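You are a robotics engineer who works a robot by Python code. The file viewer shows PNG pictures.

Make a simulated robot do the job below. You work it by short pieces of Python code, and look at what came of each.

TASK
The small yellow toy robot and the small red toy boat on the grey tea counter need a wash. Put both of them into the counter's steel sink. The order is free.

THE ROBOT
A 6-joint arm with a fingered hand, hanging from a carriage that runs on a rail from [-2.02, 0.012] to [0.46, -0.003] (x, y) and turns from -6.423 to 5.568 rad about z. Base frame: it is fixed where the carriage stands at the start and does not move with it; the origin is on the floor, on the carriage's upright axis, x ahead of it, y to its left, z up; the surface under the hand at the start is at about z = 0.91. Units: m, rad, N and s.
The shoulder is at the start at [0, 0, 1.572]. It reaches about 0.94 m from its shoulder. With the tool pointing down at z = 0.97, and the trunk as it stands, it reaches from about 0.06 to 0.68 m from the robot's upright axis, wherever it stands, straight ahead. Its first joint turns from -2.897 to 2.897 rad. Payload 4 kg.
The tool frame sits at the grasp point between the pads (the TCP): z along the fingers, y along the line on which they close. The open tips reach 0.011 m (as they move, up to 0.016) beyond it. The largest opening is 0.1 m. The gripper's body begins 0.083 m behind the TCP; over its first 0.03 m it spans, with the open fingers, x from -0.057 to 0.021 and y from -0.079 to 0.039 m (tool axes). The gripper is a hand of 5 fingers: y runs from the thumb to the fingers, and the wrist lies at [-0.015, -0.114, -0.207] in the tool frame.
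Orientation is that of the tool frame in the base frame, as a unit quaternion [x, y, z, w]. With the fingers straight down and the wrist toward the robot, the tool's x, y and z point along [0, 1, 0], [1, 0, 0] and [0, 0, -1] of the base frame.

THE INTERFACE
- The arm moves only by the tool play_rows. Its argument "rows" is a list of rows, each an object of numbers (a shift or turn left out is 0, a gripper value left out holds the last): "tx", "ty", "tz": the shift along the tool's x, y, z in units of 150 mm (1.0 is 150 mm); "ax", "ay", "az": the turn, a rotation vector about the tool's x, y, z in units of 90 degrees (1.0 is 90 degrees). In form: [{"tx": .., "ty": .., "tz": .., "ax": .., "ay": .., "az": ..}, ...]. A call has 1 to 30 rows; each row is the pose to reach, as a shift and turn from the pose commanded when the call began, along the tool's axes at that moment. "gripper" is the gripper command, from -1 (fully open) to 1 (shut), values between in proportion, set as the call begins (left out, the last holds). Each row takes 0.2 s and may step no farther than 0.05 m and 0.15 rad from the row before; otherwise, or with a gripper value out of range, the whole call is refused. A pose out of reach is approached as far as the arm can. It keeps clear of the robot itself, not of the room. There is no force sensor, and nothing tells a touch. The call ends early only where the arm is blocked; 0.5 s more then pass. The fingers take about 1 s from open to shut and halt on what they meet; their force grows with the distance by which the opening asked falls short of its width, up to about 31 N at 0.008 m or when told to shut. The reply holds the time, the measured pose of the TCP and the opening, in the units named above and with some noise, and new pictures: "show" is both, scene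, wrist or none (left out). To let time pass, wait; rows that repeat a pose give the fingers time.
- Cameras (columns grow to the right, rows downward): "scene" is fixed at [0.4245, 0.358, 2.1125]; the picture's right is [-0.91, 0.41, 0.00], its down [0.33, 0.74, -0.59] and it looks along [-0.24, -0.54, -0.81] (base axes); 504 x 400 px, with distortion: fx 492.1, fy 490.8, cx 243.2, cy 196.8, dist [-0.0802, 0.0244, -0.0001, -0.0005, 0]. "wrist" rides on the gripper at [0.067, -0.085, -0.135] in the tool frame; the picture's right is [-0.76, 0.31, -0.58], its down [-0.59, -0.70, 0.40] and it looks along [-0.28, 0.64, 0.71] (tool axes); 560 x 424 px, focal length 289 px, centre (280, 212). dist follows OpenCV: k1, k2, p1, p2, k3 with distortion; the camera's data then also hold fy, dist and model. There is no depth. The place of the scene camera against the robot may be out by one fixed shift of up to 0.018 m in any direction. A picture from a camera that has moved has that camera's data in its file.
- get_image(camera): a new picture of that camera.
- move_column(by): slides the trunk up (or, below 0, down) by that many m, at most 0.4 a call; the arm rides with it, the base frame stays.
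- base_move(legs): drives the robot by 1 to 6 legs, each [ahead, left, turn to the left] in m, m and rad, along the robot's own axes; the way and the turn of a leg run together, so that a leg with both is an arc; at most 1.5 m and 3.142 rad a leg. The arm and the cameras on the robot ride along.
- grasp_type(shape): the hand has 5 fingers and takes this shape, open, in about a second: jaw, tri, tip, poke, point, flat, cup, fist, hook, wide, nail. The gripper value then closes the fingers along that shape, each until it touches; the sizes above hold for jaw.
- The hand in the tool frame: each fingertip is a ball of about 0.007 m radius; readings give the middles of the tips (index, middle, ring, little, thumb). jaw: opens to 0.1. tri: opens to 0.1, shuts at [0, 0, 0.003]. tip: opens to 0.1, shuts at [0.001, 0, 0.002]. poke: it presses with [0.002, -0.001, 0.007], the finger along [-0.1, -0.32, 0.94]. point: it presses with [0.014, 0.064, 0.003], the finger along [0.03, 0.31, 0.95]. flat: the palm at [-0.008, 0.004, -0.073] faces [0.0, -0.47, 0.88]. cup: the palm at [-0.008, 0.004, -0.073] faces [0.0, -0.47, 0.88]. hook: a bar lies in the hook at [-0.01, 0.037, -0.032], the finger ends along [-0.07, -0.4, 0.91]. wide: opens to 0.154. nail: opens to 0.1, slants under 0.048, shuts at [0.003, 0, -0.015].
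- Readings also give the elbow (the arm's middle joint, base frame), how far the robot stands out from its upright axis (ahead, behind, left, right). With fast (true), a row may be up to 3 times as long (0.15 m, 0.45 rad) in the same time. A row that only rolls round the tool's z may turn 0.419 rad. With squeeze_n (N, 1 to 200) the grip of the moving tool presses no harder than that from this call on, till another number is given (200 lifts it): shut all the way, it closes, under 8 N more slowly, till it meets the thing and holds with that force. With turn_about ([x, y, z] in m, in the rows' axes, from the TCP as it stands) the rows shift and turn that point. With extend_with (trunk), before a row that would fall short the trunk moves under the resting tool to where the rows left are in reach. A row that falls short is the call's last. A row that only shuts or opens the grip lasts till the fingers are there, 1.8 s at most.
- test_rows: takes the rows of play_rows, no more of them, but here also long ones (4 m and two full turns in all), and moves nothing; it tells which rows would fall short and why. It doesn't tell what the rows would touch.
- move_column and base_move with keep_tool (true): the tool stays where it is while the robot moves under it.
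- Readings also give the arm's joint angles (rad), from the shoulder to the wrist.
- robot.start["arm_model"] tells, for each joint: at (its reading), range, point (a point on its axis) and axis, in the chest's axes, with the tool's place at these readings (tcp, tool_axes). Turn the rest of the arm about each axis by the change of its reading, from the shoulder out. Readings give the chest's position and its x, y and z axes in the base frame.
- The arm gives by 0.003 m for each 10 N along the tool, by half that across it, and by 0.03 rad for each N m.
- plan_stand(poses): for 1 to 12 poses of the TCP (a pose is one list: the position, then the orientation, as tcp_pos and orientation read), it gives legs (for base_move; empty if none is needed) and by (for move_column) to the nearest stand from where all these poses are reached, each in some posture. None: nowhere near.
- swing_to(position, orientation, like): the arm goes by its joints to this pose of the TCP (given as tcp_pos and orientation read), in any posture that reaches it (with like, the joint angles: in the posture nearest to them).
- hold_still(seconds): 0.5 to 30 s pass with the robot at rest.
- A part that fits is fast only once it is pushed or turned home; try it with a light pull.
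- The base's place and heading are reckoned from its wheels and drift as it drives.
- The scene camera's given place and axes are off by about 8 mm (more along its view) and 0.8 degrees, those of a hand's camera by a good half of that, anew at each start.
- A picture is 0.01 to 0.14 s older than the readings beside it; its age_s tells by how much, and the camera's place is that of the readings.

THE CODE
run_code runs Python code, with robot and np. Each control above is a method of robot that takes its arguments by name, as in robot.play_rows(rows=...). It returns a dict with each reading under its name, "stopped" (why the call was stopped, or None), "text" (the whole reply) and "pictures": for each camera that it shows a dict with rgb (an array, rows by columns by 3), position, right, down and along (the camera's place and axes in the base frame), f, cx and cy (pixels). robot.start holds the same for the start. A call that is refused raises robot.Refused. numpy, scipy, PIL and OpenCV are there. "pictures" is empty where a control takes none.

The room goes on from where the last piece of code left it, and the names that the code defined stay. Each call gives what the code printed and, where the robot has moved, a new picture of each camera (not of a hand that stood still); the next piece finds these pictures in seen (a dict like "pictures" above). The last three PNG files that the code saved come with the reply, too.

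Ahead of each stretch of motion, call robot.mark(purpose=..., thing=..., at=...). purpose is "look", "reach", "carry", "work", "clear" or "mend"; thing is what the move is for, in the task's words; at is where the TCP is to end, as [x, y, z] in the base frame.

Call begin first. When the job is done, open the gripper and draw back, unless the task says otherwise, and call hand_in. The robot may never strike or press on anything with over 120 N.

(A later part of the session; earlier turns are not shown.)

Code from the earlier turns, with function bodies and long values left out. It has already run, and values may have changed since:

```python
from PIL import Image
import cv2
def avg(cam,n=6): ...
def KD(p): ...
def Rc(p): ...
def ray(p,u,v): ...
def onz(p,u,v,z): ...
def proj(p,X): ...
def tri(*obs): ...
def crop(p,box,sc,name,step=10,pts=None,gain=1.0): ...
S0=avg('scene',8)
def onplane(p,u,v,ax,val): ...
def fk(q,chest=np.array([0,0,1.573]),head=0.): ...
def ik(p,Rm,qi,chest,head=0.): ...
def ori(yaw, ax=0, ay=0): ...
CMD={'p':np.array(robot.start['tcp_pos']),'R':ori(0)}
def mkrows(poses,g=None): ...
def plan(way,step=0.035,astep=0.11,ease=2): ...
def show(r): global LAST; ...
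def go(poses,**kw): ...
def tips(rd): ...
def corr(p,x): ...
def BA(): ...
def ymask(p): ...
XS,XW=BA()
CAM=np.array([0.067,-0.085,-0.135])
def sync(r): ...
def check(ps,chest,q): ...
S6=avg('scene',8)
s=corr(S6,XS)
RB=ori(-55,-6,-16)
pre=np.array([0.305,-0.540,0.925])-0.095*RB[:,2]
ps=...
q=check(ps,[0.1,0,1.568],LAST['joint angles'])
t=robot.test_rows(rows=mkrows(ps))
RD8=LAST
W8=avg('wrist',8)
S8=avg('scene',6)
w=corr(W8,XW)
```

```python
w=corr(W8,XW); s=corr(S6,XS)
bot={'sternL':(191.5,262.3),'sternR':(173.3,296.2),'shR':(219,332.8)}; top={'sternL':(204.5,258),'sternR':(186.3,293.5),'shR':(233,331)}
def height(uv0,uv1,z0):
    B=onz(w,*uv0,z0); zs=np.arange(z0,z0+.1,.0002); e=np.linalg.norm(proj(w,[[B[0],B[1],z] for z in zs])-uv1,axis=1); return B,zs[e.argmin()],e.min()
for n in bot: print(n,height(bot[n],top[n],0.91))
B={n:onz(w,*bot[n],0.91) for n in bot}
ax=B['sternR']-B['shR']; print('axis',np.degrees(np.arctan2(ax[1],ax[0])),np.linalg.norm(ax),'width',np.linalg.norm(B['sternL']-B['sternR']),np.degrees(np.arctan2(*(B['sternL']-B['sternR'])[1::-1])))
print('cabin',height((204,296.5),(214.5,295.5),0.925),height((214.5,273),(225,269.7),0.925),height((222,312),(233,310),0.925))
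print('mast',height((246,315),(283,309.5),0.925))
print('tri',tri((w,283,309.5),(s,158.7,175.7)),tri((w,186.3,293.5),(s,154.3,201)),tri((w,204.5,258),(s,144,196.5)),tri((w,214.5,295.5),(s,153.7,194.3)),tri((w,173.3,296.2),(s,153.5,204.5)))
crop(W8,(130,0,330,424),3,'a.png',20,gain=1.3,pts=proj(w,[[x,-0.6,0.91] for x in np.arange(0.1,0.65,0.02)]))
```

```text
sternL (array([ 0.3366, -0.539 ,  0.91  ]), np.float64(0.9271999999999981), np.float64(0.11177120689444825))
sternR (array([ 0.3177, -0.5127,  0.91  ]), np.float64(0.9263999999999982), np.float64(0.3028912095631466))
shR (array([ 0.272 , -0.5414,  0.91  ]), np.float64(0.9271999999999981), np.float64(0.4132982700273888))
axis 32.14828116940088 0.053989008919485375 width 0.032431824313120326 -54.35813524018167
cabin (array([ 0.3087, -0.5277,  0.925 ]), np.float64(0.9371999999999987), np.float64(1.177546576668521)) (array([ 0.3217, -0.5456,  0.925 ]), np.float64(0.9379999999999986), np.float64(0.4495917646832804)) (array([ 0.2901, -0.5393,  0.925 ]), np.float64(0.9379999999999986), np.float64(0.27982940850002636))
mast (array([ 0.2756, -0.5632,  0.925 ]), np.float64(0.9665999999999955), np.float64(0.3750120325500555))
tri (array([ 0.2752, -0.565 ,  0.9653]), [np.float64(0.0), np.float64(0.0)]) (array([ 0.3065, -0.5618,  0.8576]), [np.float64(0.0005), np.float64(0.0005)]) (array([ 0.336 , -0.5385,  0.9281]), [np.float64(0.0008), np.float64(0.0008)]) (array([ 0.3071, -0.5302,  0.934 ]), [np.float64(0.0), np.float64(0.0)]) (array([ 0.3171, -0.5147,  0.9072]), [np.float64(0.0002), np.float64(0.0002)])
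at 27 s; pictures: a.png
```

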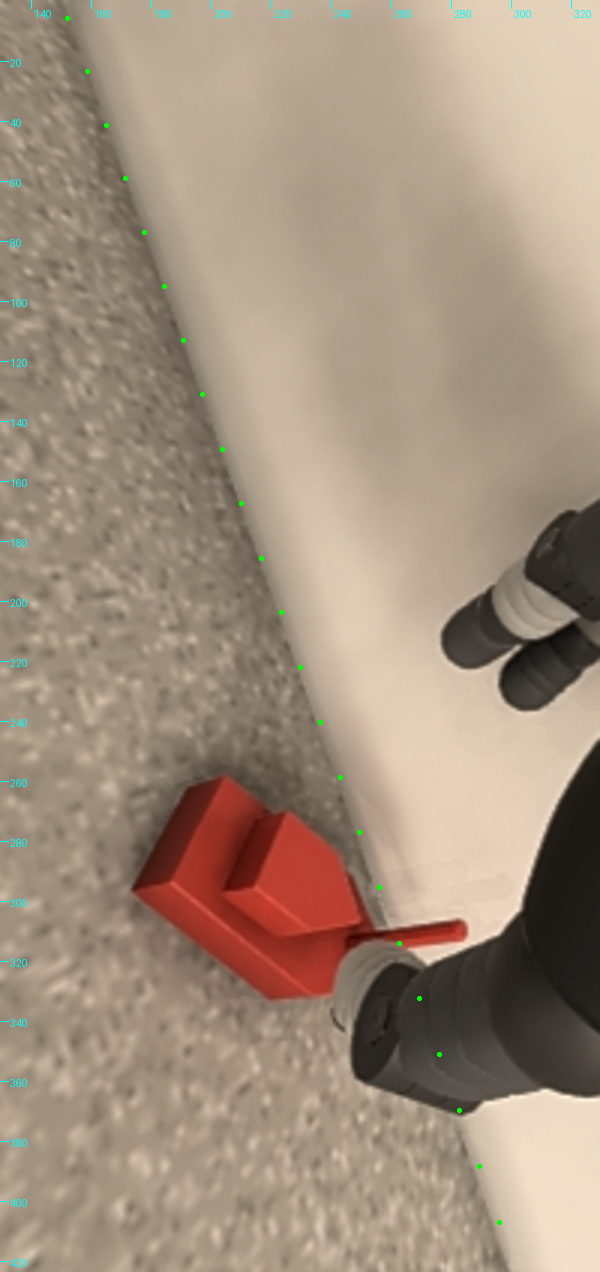

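```python
RB=ori(-56.5,-4,-15); G=np.array([0.3098,-0.5372,0.9238])
ps=plan([(G-0.04*RB[:,2],RB),(G,RB)],step=0.028)
t=robot.test_rows(rows=mkrows(ps)); print(len(ps),t['text'])
robot.mark(purpose='reach',thing='small red toy boat',at=G.tolist())
r=go(ps,gripper=-0.12)
print(tips(r))
W9=avg('wrist',3); crop(W9,(200,170,380,350),6,'a.png',10,gain=1.6)
```

```text
6 every row is in reach
fingertips at the last pose, as now bent (base frame): [[0.336, -0.566, 0.92], [0.323, -0.574, 0.925], [0.289, -0.529, 0.968], [0.283, -0.532, 0.978], [0.287, -0.506, 0.918]]
stopped None
t 28.7
tcp_pos [0.311, -0.5377, 0.9262]
orientation [0.95, 0.282, -0.115, 0.072]
grip_width 0.0588
shape tri
fingertips [[0.0085, 0.0351, 0.0034], [-0.0095, 0.0353, 0.0034], [-0.0226, -0.0171, -0.0405], [-0.0333, -0.015, -0.0492], [0.0004, -0.0356, 0.0033]]
joint angles [1.154, 0.251, 0.0, 1.133, 0.115, -0.627, -0.354]
elbow [0.1529, -0.1181, 1.2164]
chest position [0.1002, -0.0006, 1.568]
robot x, y, heading [0.1044, -0.0023, -0.002]
err [ 0.0012 -0.0005  0.0024] [-0.1308 -0.0265  0.1076]
[[ 0.3367 -0.5631  0.9232]
 [ 0.3221 -0.5726  0.9279]
 [ 0.2904 -0.5271  0.9698]
 [ 0.2843 -0.5326  0.9811]
 [ 0.2911 -0.5086  0.9204]]
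at 29 s; pictures: scene, wrist, a.png
```

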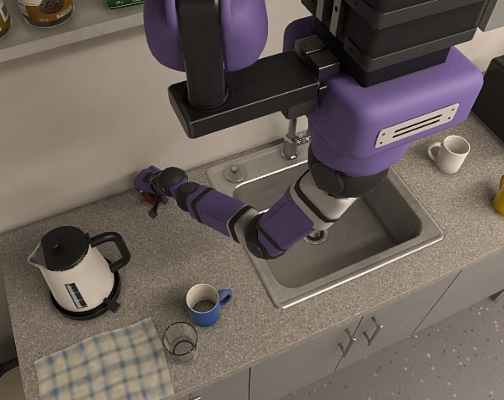

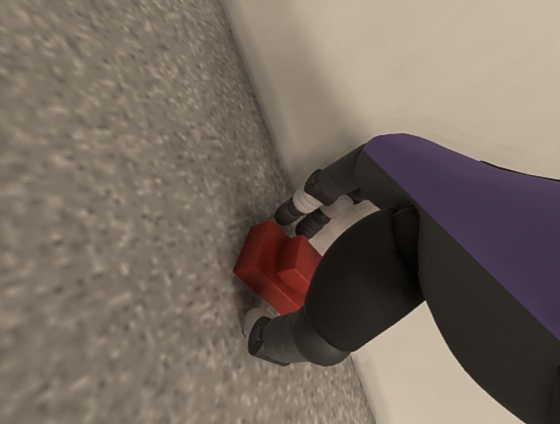

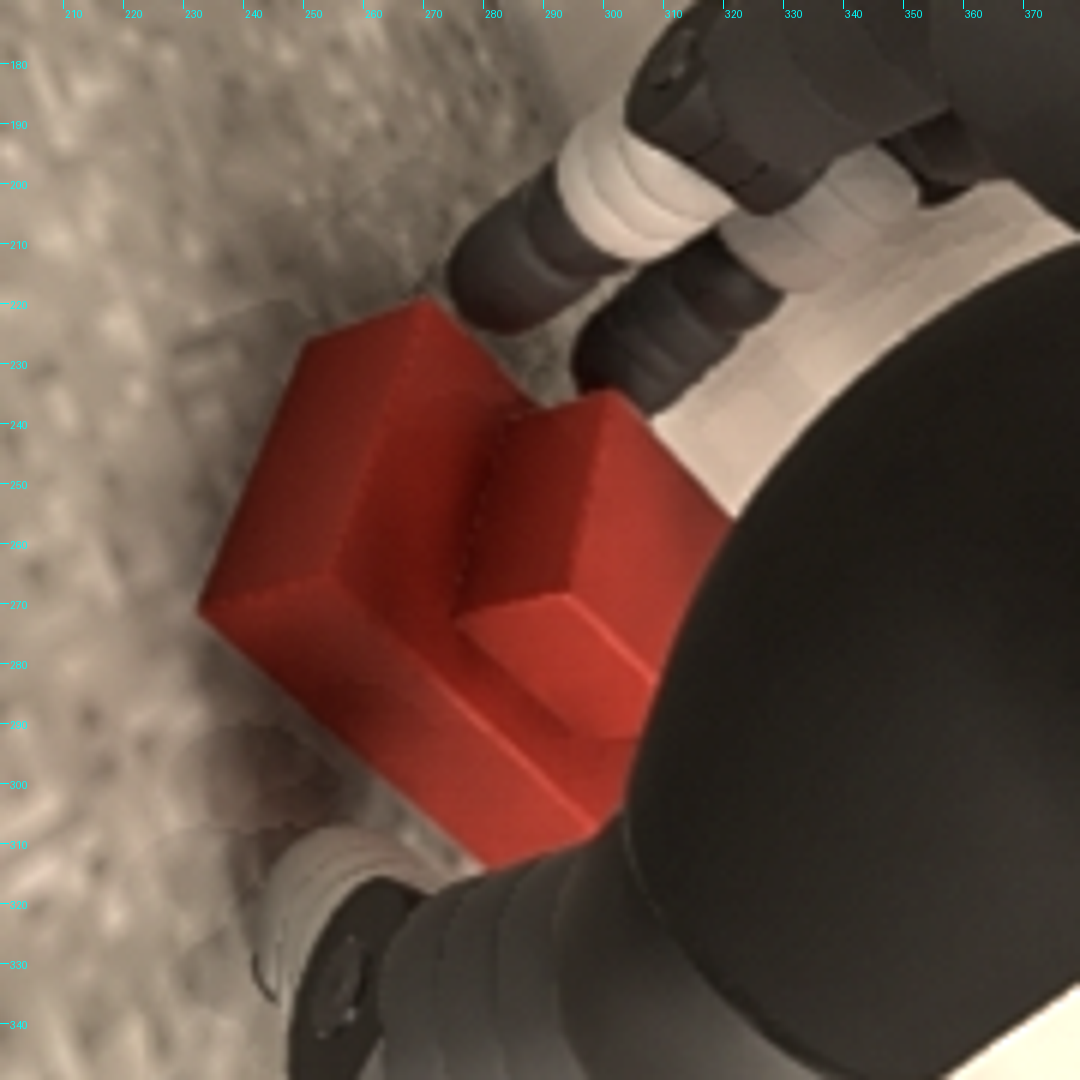

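```python
r=robot.get_image(camera='wrist'); print(r.get('tcp_pos'),r.get('fingertips'),r.get('joint angles'))
w=corr(W9,XW); print(W9['position'], CMD['p']+CMD['R']@CAM)
bot9={'sternL':(250,227),'sternR':(232.3,271),'shR':(281,314.5)}; top9={'sternL':(271,219),'sternR':(254.5,265.5),'shR':(298.5,308)}
for n in bot9: print(n,height(bot9[n],top9[n],0.91), tri((w,*bot9[n]),(corr(W8,XW),*bot[n])), tri((w,*top9[n]),(corr(W8,XW),*top[n])))
```

```text
None None None
[ 0.3427 -0.4058  1.0327] [ 0.3417 -0.4049  1.0307]
sternL (array([ 0.3367, -0.541 ,  0.91  ]), np.float64(0.9277999999999981), np.float64(0.44219751244267225)) (array([ 0.3369, -0.5345,  0.9158]), [np.float64(0.0), np.float64(0.0)]) (array([ 0.3371, -0.5341,  0.933 ]), [np.float64(0.0), np.float64(0.0)])
sternR (array([ 0.3177, -0.5145,  0.91  ]), np.float64(0.9271999999999981), np.float64(0.021043858529111094)) (array([ 0.3189, -0.5081,  0.917 ]), [np.float64(0.0001), np.float64(0.0001)]) (array([ 0.3189, -0.5074,  0.9339]), [np.float64(0.0003), np.float64(0.0003)])
shR (array([ 0.2786, -0.5393,  0.91  ]), np.float64(0.9239999999999985), np.float64(4.670557520773476)) (array([ 0.2697, -0.5526,  0.8971]), [np.float64(0.0026), np.float64(0.0026)]) (array([ 0.2688, -0.5586,  0.9087]), [np.float64(0.004), np.float64(0.004)])
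at 29 s; pictures: none, as the robot has not moved
```

```python
r=go([(CMD['p'],CMD['R'])],gripper=1,squeeze_n=12)
print(tips(r))
W10=avg('wrist',3); crop(W10,(200,170,380,350),6,'a.png',10,gain=1.6)
```

```text
stopped None
t 31.0
tcp_pos [0.3101, -0.5396, 0.924]
orientation [0.95, 0.282, -0.115, 0.072]
grip_width 0.0388
shape tri
fingertips [[0.0082, 0.0123, 0.0028], [-0.0089, 0.015, 0.0036], [-0.0226, -0.0171, -0.0405], [-0.0333, -0.015, -0.0492], [-0.0018, -0.0373, 0.0027]]
joint angles [1.155, 0.251, 0.0, 1.131, 0.115, -0.625, -0.354]
elbow [0.1533, -0.1173, 1.2165]
chest position [0.1002, -0.0008, 1.5679]
robot x, y, heading [0.1044, -0.0023, -0.002]
err [ 0.0003 -0.0024  0.0002] [-0.1308 -0.0265  0.1076]
[[ 0.3231 -0.5461  0.9201]
 [ 0.3105 -0.5574  0.9239]
 [ 0.2895 -0.529   0.9676]
 [ 0.2834 -0.5345  0.9789]
 [ 0.2876 -0.5101  0.9192]]
at 31 s; pictures: scene, wrist, a.png
```

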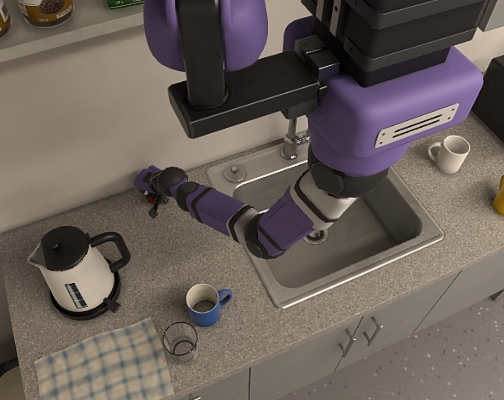

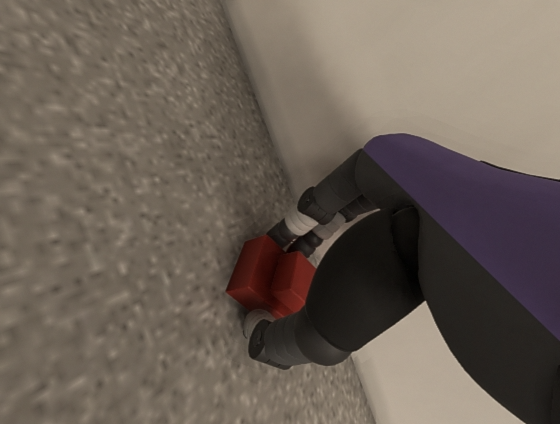

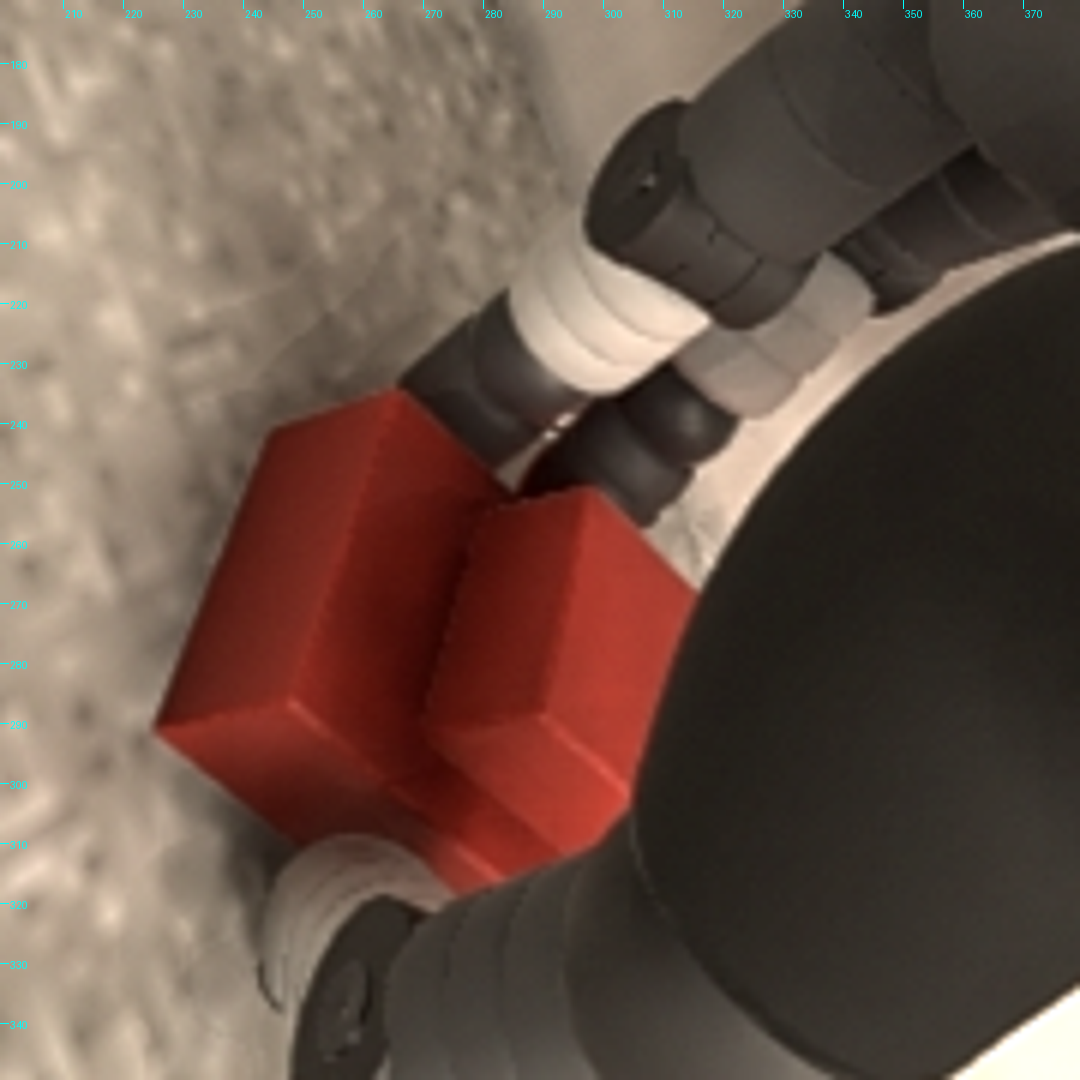

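```python
robot.mark(purpose='reach',thing='small red toy boat',at=(G+[0,0,0.002]).tolist())
RB2=ori(-56.5,-1.5,-15); G2=G+[-0.001,0.0015,0.002]
r=go([(G2,RB2)]*3)
print(tips(r))
W11=avg('wrist',3); crop(W11,(200,170,380,350),6,'a.png',10,gain=1.6)
```

```text
stopped None
t 32.1
tcp_pos [0.3085, -0.536, 0.926]
orientation [0.95, 0.284, -0.12, 0.053]
grip_width 0.0248
shape tri
fingertips [[0.0082, 0.0123, 0.0028], [-0.0089, 0.0124, 0.0041], [-0.0227, -0.0192, -0.0491], [-0.0313, -0.0188, -0.0579], [0.001, -0.0337, 0.0037]]
joint angles [1.15, 0.264, 0.0, 1.133, 0.127, -0.679, -0.368]
elbow [0.1541, -0.1221, 1.2196]
chest position [0.1001, -0.0006, 1.5679]
robot x, y, heading [0.1044, -0.0023, -0.002]
err [-0.0003 -0.0003  0.0002] [-0.2815 -0.2343  0.0337]
[[ 0.3214 -0.5424  0.9216]
 [ 0.3073 -0.5517  0.9247]
 [ 0.2892 -0.5237  0.9786]
 [ 0.2842 -0.527   0.9894]
 [ 0.29   -0.508   0.9211]]
at 32 s; pictures: scene, wrist, a.png
```

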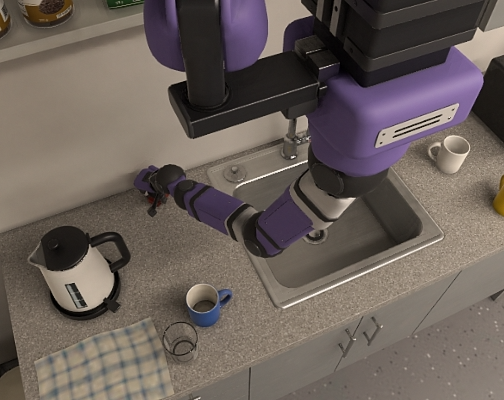

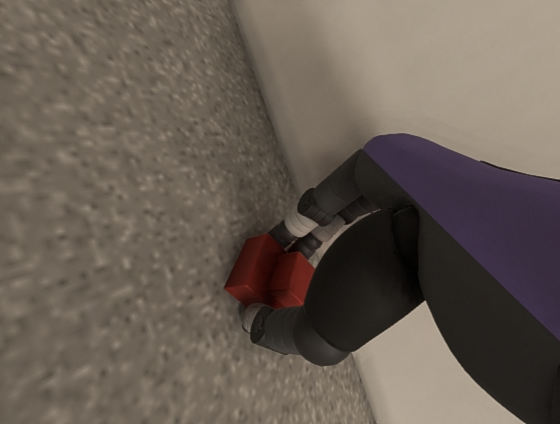

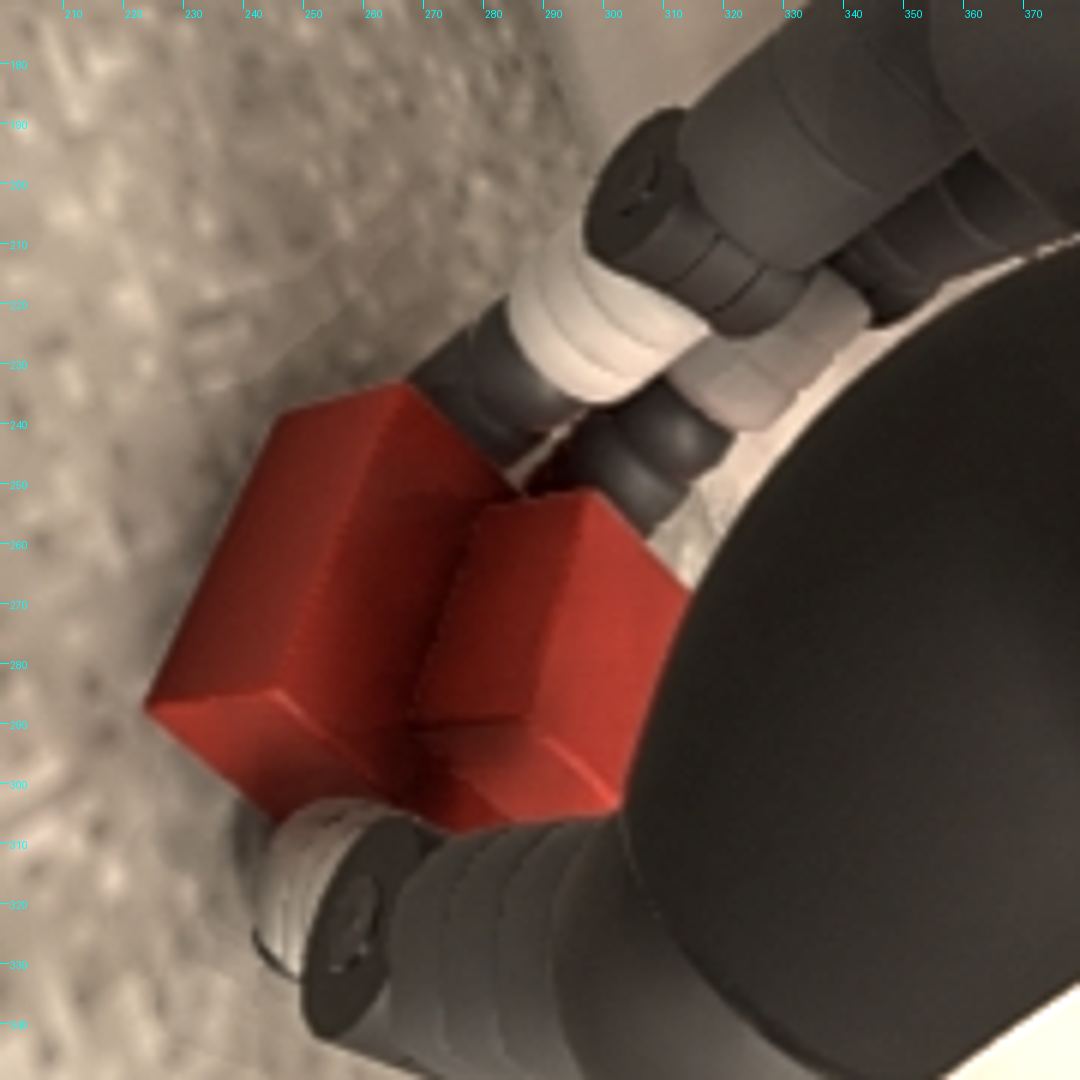

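```python
for yaw,X,Y in[(-90,-0.05,-0.275),(-95,-0.055,-0.27)]:
    Rf=ori(yaw,-1.5,-15)
    way=[([0.308,-0.525,0.975],ori(-57,-1.5,-15)),([0.17,-0.42,0.995],ori(-72,-1.5,-15)),([X+0.025,Y-0.015,0.975],ori(yaw+1,-1.5,-15)),([X,Y,0.89],Rf),([X,Y,0.7555],Rf)]
    ps=plan(way,step=0.04,astep=0.12); print(len(ps))
    check(ps,[0.1,0,1.568],LAST['joint angles'])
    print(robot.test_rows(rows=mkrows(ps))['text'][:300])
```

```text
20
[ 0.309 -0.534  0.938] 0.0 [ 1.14  0.25  0.    1.19  0.14 -0.73 -0.38] elbow [ 0.15 -0.12  1.22] w1 [ 0.25 -0.34  1.15] cam [ 0.34 -0.41  1.05]
[ 0.308 -0.529  0.965] 0.0 [ 1.13  0.22  0.    1.31  0.17 -0.82 -0.4 ] elbow [ 0.15 -0.11  1.21] w1 [ 0.26 -0.33  1.17] cam [ 0.34 -0.4   1.08]
[ 0.292 -0.505  0.984] 0.0 [ 1.12  0.14  0.    1.48  0.25 -0.91 -0.43] elbow [ 0.14 -0.08  1.21] w1 [ 0.25 -0.31  1.18] cam [ 0.33 -0.38  1.1 ]
[ 0.261 -0.482  0.99 ] 0.0 [ 1.13  0.06  0.    1.6   0.31 -0.94 -0.45] elbow [ 0.12 -0.05  1.2 ] w1 [ 0.23 -0.28  1.18] cam [ 0.31 -0.36  1.1 ]
[ 0.23  -0.461  0.993] 0.0 [ 1.16 -0.02  0.    1.7   0.36 -0.96 -0.46] elbow [ 0.11 -0.03  1.2 ] w1 [ 0.21 -0.26  1.19] cam [ 0.28 -0.34  1.1 ]
[ 0.198 -0.439  0.994] 0.0 [ 1.2  -0.1   0.    1.78  0.39 -0.97 -0.47] elbow [ 0.1  -0.    1.19] w1 [ 0.19 -0.24  1.19] cam [ 0.26 -0.32  1.11]
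[ 0.166 -0.417  0.995] 0.0 [ 1.24 -0.17  0.    1.86  0.39 -0.96 -0.47] elbow [0.09 0.03 1.2 ] w1 [ 0.17 -0.21  1.19] cam [ 0.23 -0.3   1.11]
[ 0.134 -0.395  0.994] 0.0 [ 1.31 -0.24  0.    1.92  0.37 -0.95 -0.46] elbow [0.09 0.05 1.2 ] w1 [ 0.15 -0.19  1.19] cam [ 0.21 -0.28  1.11]
[ 0.103 -0.373  0.993] 0.0 [ 1.4  -0.31  0.    1.97  0.32 -0.94 -0.45] elbow [0.09 0.08 1.2 ] w1 [ 0.13 -0.17  1.19] cam [ 0.18 -0.27  1.1 ]
[ 0.071 -0.352  0.991] 0.0 [ 1.53 -0.37  0.    2.01  0.23 -0.92 -0.43] elbow [0.1  0.1  1.21] w1 [ 0.11 -0.15  1.19] cam [ 0.16 -0.25  1.1 ]
[ 0.039 -0.331  0.988] 0.0 [ 1.7  -0.42  0.    2.03  0.09 -0.89 -0.41] elbow [0.12 0.12 1.21] w1 [ 0.08 -0.13  1.19] cam [ 0.13 -0.23  1.1 ]
[ 0.007 -0.31   0.984] 0.0 [ 1.91 -0.46  0.    2.04 -0.08 -0.87 -0.4 ] elbow [0.14 0.12 1.22] w1 [ 0.06 -0.11  1.18] cam [ 0.1  -0.22  1.09]
[-0.025 -0.29   0.975] 0.0 [ 2.16 -0.47  0.    2.02 -0.28 -0.84 -0.41] elbow [0.17 0.11 1.22] w1 [ 0.04 -0.1   1.18] cam [ 0.07 -0.2   1.09]
[-0.042 -0.28   0.942] 0.0 [ 2.29 -0.45  0.    1.91 -0.36 -0.75 -0.47] elbow [0.18 0.1  1.22] w1 [ 0.02 -0.09  1.15] cam [ 0.06 -0.19  1.05]
[-0.049 -0.276  0.905] 0.0 [ 2.33 -0.42  0.    1.77 -0.36 -0.65 -0.52] elbow [0.18 0.09 1.21] w1 [ 0.02 -0.09  1.12] cam [ 0.05 -0.19  1.02]
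[-0.05  -0.275  0.866] 0.0 [ 2.32 -0.38  0.    1.62 -0.32 -0.54 -0.57] elbow [0.17 0.08 1.21] w1 [ 0.02 -0.09  1.09] cam [ 0.05 -0.19  0.98]
[-0.05  -0.275  0.828] 0.0 [ 2.31 -0.33  0.    1.45 -0.3  -0.43 -0.6 ] elbow [0.16 0.06 1.2 ] w1 [ 0.02 -0.09  1.06] cam [ 0.05 -0.19  0.94]
[-0.05  -0.275  0.789] 0.0 [ 2.3  -0.26  0.    1.25 -0.28 -0.31 -0.64] elbow [0.14 0.05 1.2 ] w1 [ 0.02 -0.09  1.03] cam [ 0.05 -0.19  0.9 ]
[-0.05  -0.275  0.765] 0.0 [ 2.3  -0.21  0.    1.11 -0.27 -0.22 -0.66] elbow [0.13 0.03 1.2 ] w1 [ 0.01 -0.1   1.01] cam [ 0.05 -0.19  0.88]
[-0.05  -0.275  0.756] 0.0 [ 2.3  -0.19  0.    1.05 -0.27 -0.18 -0.67] elbow [0.12 0.02 1.2 ] w1 [ 0.01 -0.1   1.01] cam [ 0.05 -0.19  0.87]
every row is in reach
fingertips at the last pose, as now bent (base frame): [[-0.042, -0.288, 0.75], [-0.06, -0.289, 0.754], [-0.06, -0.255, 0.808], [-0.065, -0.256, 0.818], [-0.05, -0.242, 0.751]]
20
[ 0.309 -0.534  0.938] 0.0 [ 1.14  0.25  0.    1.19  0.14 -0.73 -0.38] elbow [ 0.15 -0.12  1.22] w1 [ 0.25 -0.34  1.15] cam [ 0.34 -0.41  1.05]
[ 0.308 -0.529  0.966] 0.0 [ 1.13  0.22  0.    1.32  0.17 -0.83 -0.4 ] elbow [ 0.15 -0.11  1.21] w1 [ 0.26 -0.33  1.17] cam [ 0.34 -0.4   1.08]
[ 0.291 -0.505  0.984] 0.0 [ 1.12  0.14  0.    1.48  0.25 -0.91 -0.43] elbow [ 0.14 -0.08  1.21] w1 [ 0.25 -0.31  1.18] cam [ 0.33 -0.38  1.1 ]
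[ 0.26  -0.482  0.99 ] 0.0 [ 1.14  0.05  0.    1.61  0.31 -0.94 -0.45] elbow [ 0.12 -0.05  1.2 ] w1 [ 0.23 -0.28  1.18] cam [ 0.31 -0.36  1.1 ]
[ 0.228 -0.46   0.993] 0.0 [ 1.16 -0.03  0.    1.7   0.35 -0.96 -0.46] elbow [ 0.11 -0.03  1.2 ] w1 [ 0.21 -0.26  1.19] cam [ 0.28 -0.34  1.1 ]
[ 0.196 -0.438  0.995] 0.0 [ 1.2  -0.1   0.    1.79  0.38 -0.97 -0.47] elbow [0.1  0.   1.19] w1 [ 0.19 -0.23  1.19] cam [ 0.26 -0.32  1.11]
[ 0.164 -0.416  0.995] 0.0 [ 1.25 -0.18  0.    1.86  0.4  -0.96 -0.47] elbow [0.09 0.03 1.2 ] w1 [ 0.17 -0.21  1.19] cam [ 0.23 -0.3   1.11]
[ 0.132 -0.393  0.994] 0.0 [ 1.3  -0.25  0.    1.92  0.4  -0.95 -0.47] elbow [0.09 0.05 1.2 ] w1 [ 0.15 -0.19  1.19] cam [ 0.21 -0.28  1.11]
[ 0.1   -0.371  0.993] 0.0 [ 1.38 -0.31  0.    1.97  0.37 -0.94 -0.45] elbow [0.09 0.08 1.2 ] w1 [ 0.13 -0.17  1.19] cam [ 0.18 -0.27  1.1 ]
[ 0.068 -0.349  0.991] 0.0 [ 1.49 -0.37  0.    2.01  0.32 -0.92 -0.44] elbow [0.09 0.1  1.21] w1 [ 0.11 -0.15  1.19] cam [ 0.16 -0.25  1.1 ]
[ 0.036 -0.328  0.988] 0.0 [ 1.63 -0.42  0.    2.03  0.23 -0.89 -0.42] elbow [0.11 0.12 1.21] w1 [ 0.09 -0.13  1.19] cam [ 0.13 -0.24  1.1 ]
[ 0.004 -0.307  0.984] 0.0 [ 1.82 -0.46  0.    2.04  0.1  -0.87 -0.41] elbow [0.13 0.13 1.22] w1 [ 0.07 -0.11  1.18] cam [ 0.11 -0.22  1.09]
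[-0.028 -0.286  0.976] 0.0 [ 2.06 -0.48  0.    2.03 -0.09 -0.83 -0.41] elbow [0.16 0.12 1.22] w1 [ 0.05 -0.1   1.18] cam [ 0.08 -0.21  1.09]
[-0.046 -0.275  0.944] 0.0 [ 2.2  -0.47  0.    1.92 -0.21 -0.74 -0.44] elbow [0.18 0.11 1.22] w1 [ 0.03 -0.09  1.15] cam [ 0.06 -0.2   1.05]
[-0.054 -0.271  0.906] 0.0 [ 2.26 -0.44  0.    1.78 -0.23 -0.64 -0.48] elbow [0.18 0.1  1.22] w1 [ 0.03 -0.09  1.12] cam [ 0.05 -0.19  1.02]
[-0.055 -0.27   0.868] 0.0 [ 2.26 -0.4   0.    1.63 -0.21 -0.53 -0.51] elbow [0.17 0.08 1.21] w1 [ 0.03 -0.09  1.09] cam [ 0.05 -0.19  0.98]
[-0.055 -0.27   0.829] 0.0 [ 2.25 -0.35  0.    1.46 -0.19 -0.41 -0.53] elbow [0.16 0.07 1.21] w1 [ 0.03 -0.09  1.06] cam [ 0.05 -0.19  0.94]
[-0.055 -0.27   0.79 ] 0.0 [ 2.25 -0.28  0.    1.27 -0.18 -0.29 -0.56] elbow [0.14 0.05 1.2 ] w1 [ 0.02 -0.1   1.03] cam [ 0.05 -0.19  0.9 ]
[-0.055 -0.27   0.765] 0.0 [ 2.24 -0.22  0.    1.13 -0.18 -0.2  -0.57] elbow [0.13 0.04 1.2 ] w1 [ 0.02 -0.1   1.01] cam [ 0.05 -0.19  0.88]
[-0.055 -0.27   0.756] 0.0 [ 2.24 -0.2   0.    1.07 -0.17 -0.16 -0.58] elbow [0.12 0.03 1.2 ] w1 [ 0.02 -0.1   1.01] cam [ 0.05 -0.19  0.87]
every row is in reach
fingertips at the last pose, as now bent (base frame): [[-0.048, -0.283, 0.75], [-0.066, -0.283, 0.754], [-0.063, -0.25, 0.808], [-0.069, -0.25, 0.818], [-0.052, -0.237, 0.751]]
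at 32 s; pictures: scene, wrist
```

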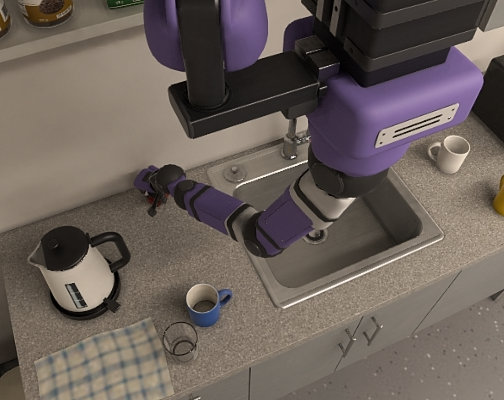

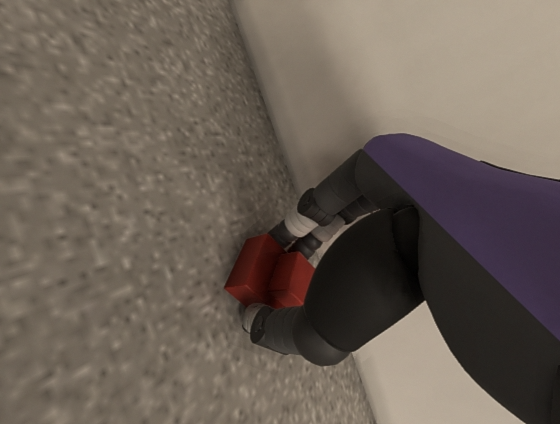

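```python
def rmask(p):
    h=cv2.cvtColor(p['rgb'],cv2.COLOR_RGB2HSV); return ((h[...,0]<8)|(h[...,0]>172))&(h[...,1]>150)&(h[...,2]>35)
m0=rmask(W11); c0=np.argwhere(m0).mean(0)
X,Y=-0.05,-0.272; Rf=ori(-91,-1.5,-15)
robot.mark(purpose='carry',thing='small red toy boat',at=[X,Y,0.755])
r=go(plan([([0.307,-0.524,0.975],ori(-57.5,-1.5,-15))],step=0.028,ease=1),show='wrist')
m=rmask(r['pictures']['wrist']); c=np.argwhere(m).mean(0); print(m0.sum(),c0,m.sum(),c)
if np.linalg.norm(c-c0)<5 and r['grip_width']>0.02 and not r['stopped']:
    ps=plan([([0.17,-0.42,0.997],ori(-72,-1.5,-15)),([X+0.025,Y-0.015,0.975],ori(-90,-1.5,-15)),([X,Y,0.89],Rf),([X,Y,0.7555],Rf)],step=0.04,astep=0.12,ease=3)
    r=go(ps); print(tips(r))
    W12=avg('wrist',3); crop(W12,(200,170,380,350),6,'a.png',10,gain=1.6)
```

```text
stopped None
t 33.2
tcp_pos [0.306, -0.5246, 0.9741]
orientation [0.952, 0.277, -0.123, 0.049]
grip_width 0.0242
shape tri
fingertips [[0.0081, 0.0126, 0.0033], [-0.0089, 0.0124, 0.0041], [-0.0229, -0.0196, -0.0548], [-0.0315, -0.0166, -0.0641], [0.0001, -0.0343, 0.0032]]
joint angles [1.126, 0.202, 0.0, 1.368, 0.197, -0.857, -0.41]
elbow [0.1492, -0.1027, 1.212]
chest position [0.1001, -0.0006, 1.5679]
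robot x, y, heading [0.1044, -0.0023, -0.002]
err [-0.001  -0.0006 -0.0009] [-0.0283  0.1547  0.1342]
4309 [273.8951 269.1924] 4288 [275.0933 269.722 ]
stopped None
t 37.4
tcp_pos [-0.0508, -0.2715, 0.7551]
orientation [0.991, -0.01, -0.132, 0.01]
grip_width 0.0264
shape tri
fingertips [[0.0081, 0.0126, 0.0033], [-0.0083, 0.0125, 0.0043], [-0.0229, -0.0196, -0.0548], [-0.0315, -0.0166, -0.0641], [0.0, -0.0334, 0.0025]]
joint angles [2.295, -0.194, 0.0, 1.052, -0.253, -0.178, -0.66]
elbow [0.1206, 0.0235, 1.1984]
chest position [0.1001, -0.0007, 1.5679]
robot x, y, heading [0.1044, -0.0023, -0.002]
err [-0.0008  0.0005 -0.0004] [0.2154 0.1593 0.0111]
[[-0.0441 -0.2843  0.7501]
 [-0.0602 -0.2839  0.7534]
 [-0.0582 -0.2505  0.8135]
 [-0.0641 -0.2531  0.8248]
 [-0.0509 -0.2382  0.7519]]
at 37 s; pictures: scene, wrist, a.png
```

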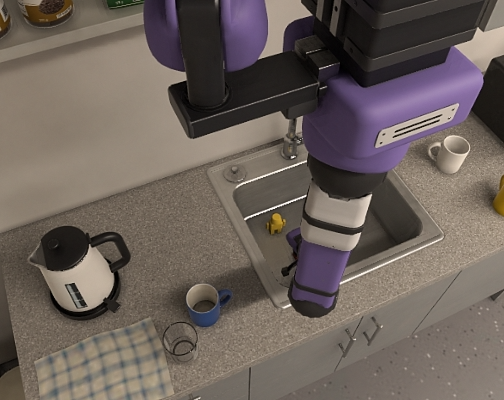

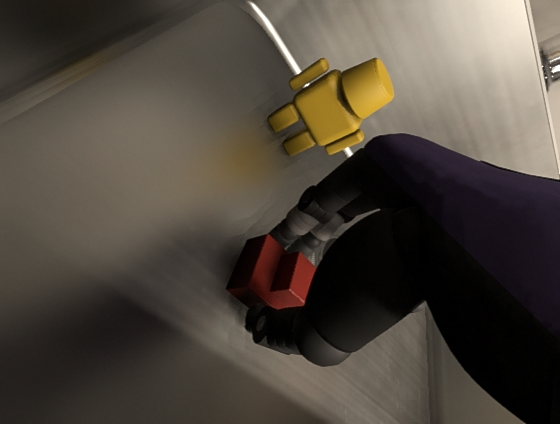

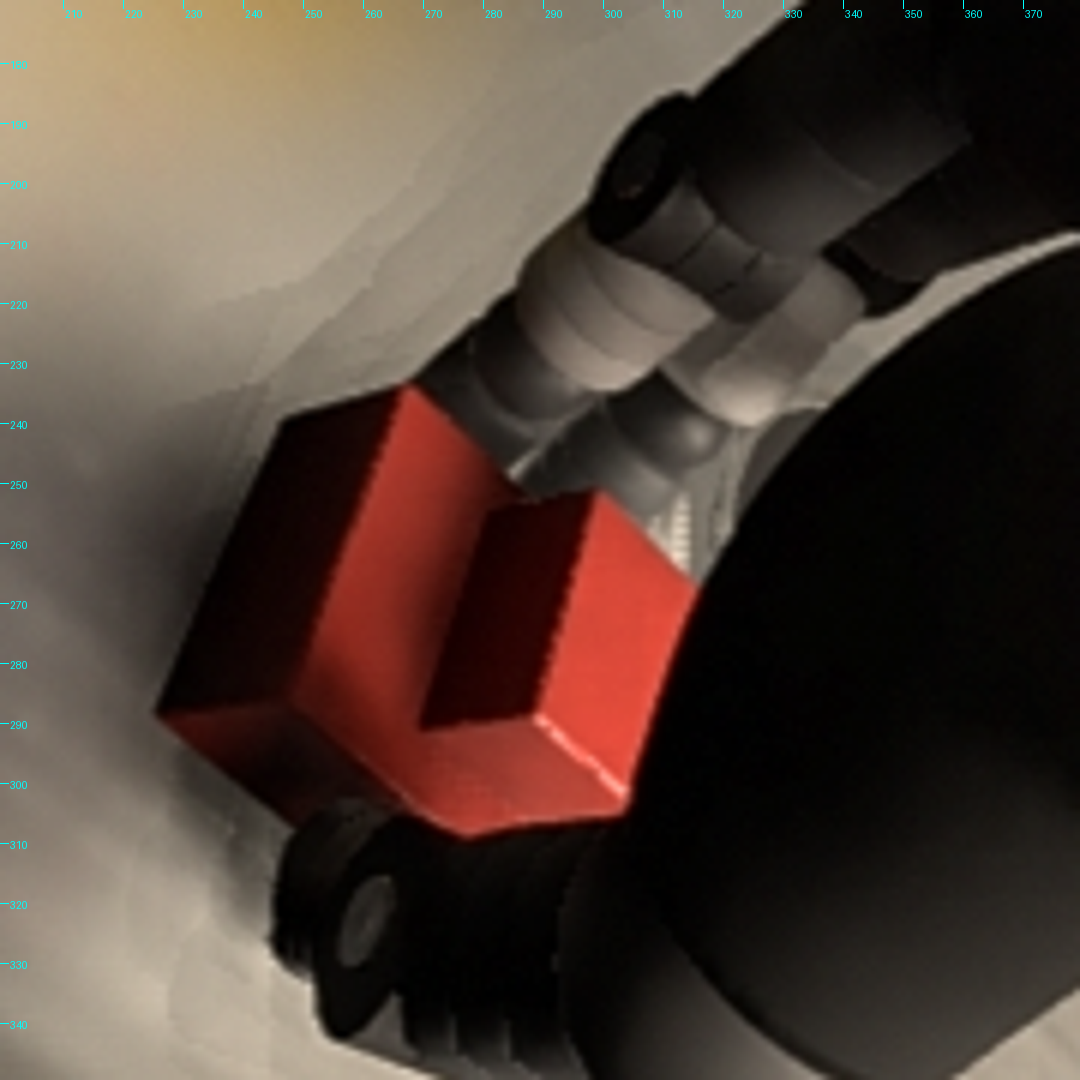

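```python
robot.mark(purpose='clear',thing='small red toy boat',at=[-0.01,-0.30,1.03])
r=go([(CMD['p'],CMD['R'])],gripper=-1)
ps=plan([([X+0.006,Y,0.85],Rf),([-0.01,-0.30,1.03],ori(-93,-1.5,-12))],step=0.042)
t=robot.test_rows(rows=mkrows(ps)); print(len(ps),t['text'][:100])
r=go(ps)
SF=avg('scene',4); WF=avg('wrist',4)
Image.fromarray(WF['rgb']).resize((1120,848),Image.BICUBIC).save('a.png')
d=np.abs(SF['rgb'].astype(int)-S0['rgb'].astype(int)).sum(2)
Image.fromarray(np.hstack([S0['rgb'],SF['rgb'],np.repeat(np.clip(d*2,0,255).astype(np.uint8)[...,None],3,2)])).save('b.png')
```

```text
stopped None
t 39.1
tcp_pos [-0.0504, -0.271, 0.7549]
orientation [0.991, -0.01, -0.131, 0.009]
grip_width 0.0999
shape tri
fingertips [[0.0094, 0.0549, -0.0001], [-0.008, 0.0575, 0.0045], [-0.0232, -0.0166, -0.0423], [-0.0332, -0.0152, -0.0512], [-0.0002, -0.0585, 0.003]]
joint angles [2.297, -0.194, 0.0, 1.054, -0.253, -0.18, -0.66]
elbow [0.1236, 0.0258, 1.1986]
chest position [0.1001, -0.0006, 1.5679]
robot x, y, heading [0.1044, -0.0023, -0.002]
err [-0.0004  0.001  -0.0006] [ 0.3279  0.0445 -0.0025]
9 every row is in reach
fingertips at the last pose, as now bent (base frame): [[-0.005, -0.356, 1.029
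stopped None
t 41.4
tcp_pos [-0.0099, -0.301, 1.0312]
orientation [0.994, -0.028, -0.105, 0.008]
grip_width 0.1
shape tri
fingertips [[0.0094, 0.0549, -0.0001], [-0.008, 0.0575, 0.0045], [-0.0232, -0.0172, -0.0409], [-0.0332, -0.0159, -0.0489], [-0.0002, -0.0585, 0.003]]
joint angles [2.049, -0.459, 0.0, 2.187, -0.204, -1.031, -0.281]
elbow [0.1643, 0.1174, 1.2213]
chest position [0.1001, -0.0006, 1.5679]
robot x, y, heading [0.1044, -0.0023, -0.002]
err [ 0.0001 -0.001   0.0012] [ 0.2527  0.0129 -0.0962]
at 41 s; pictures: scene, wrist, a.png, b.png
```

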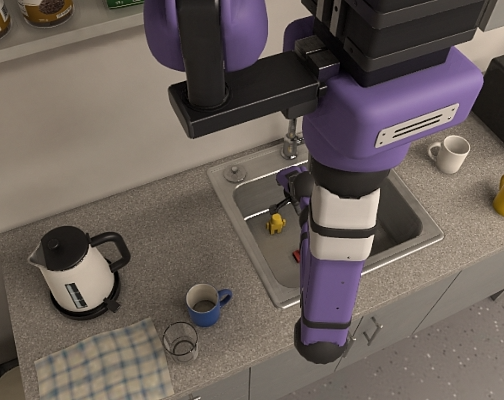

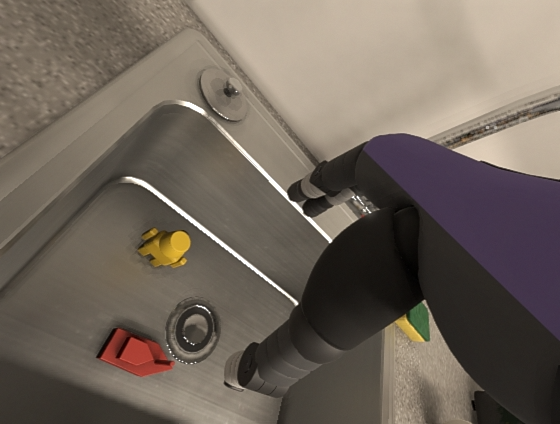

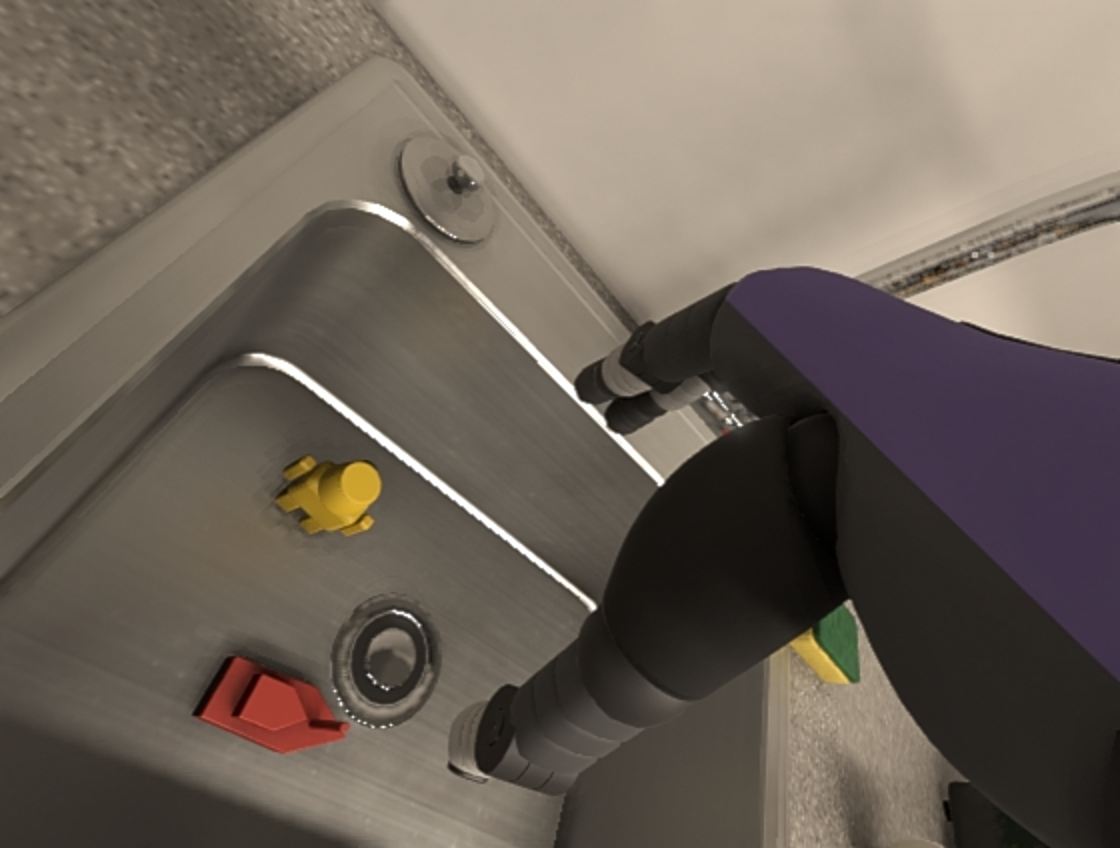

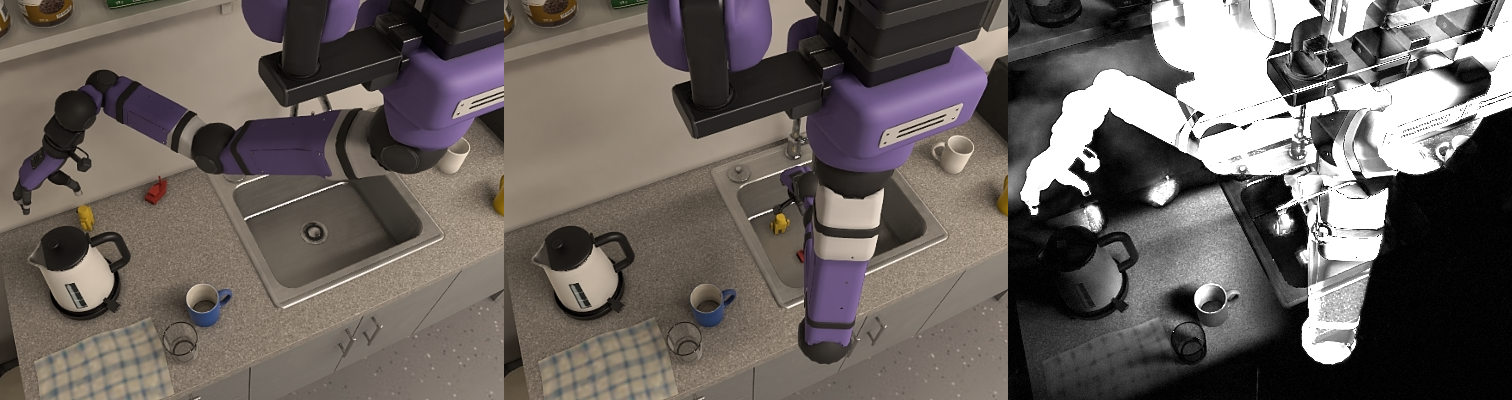

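Request:
hand_in()

```text
Handed in.
```

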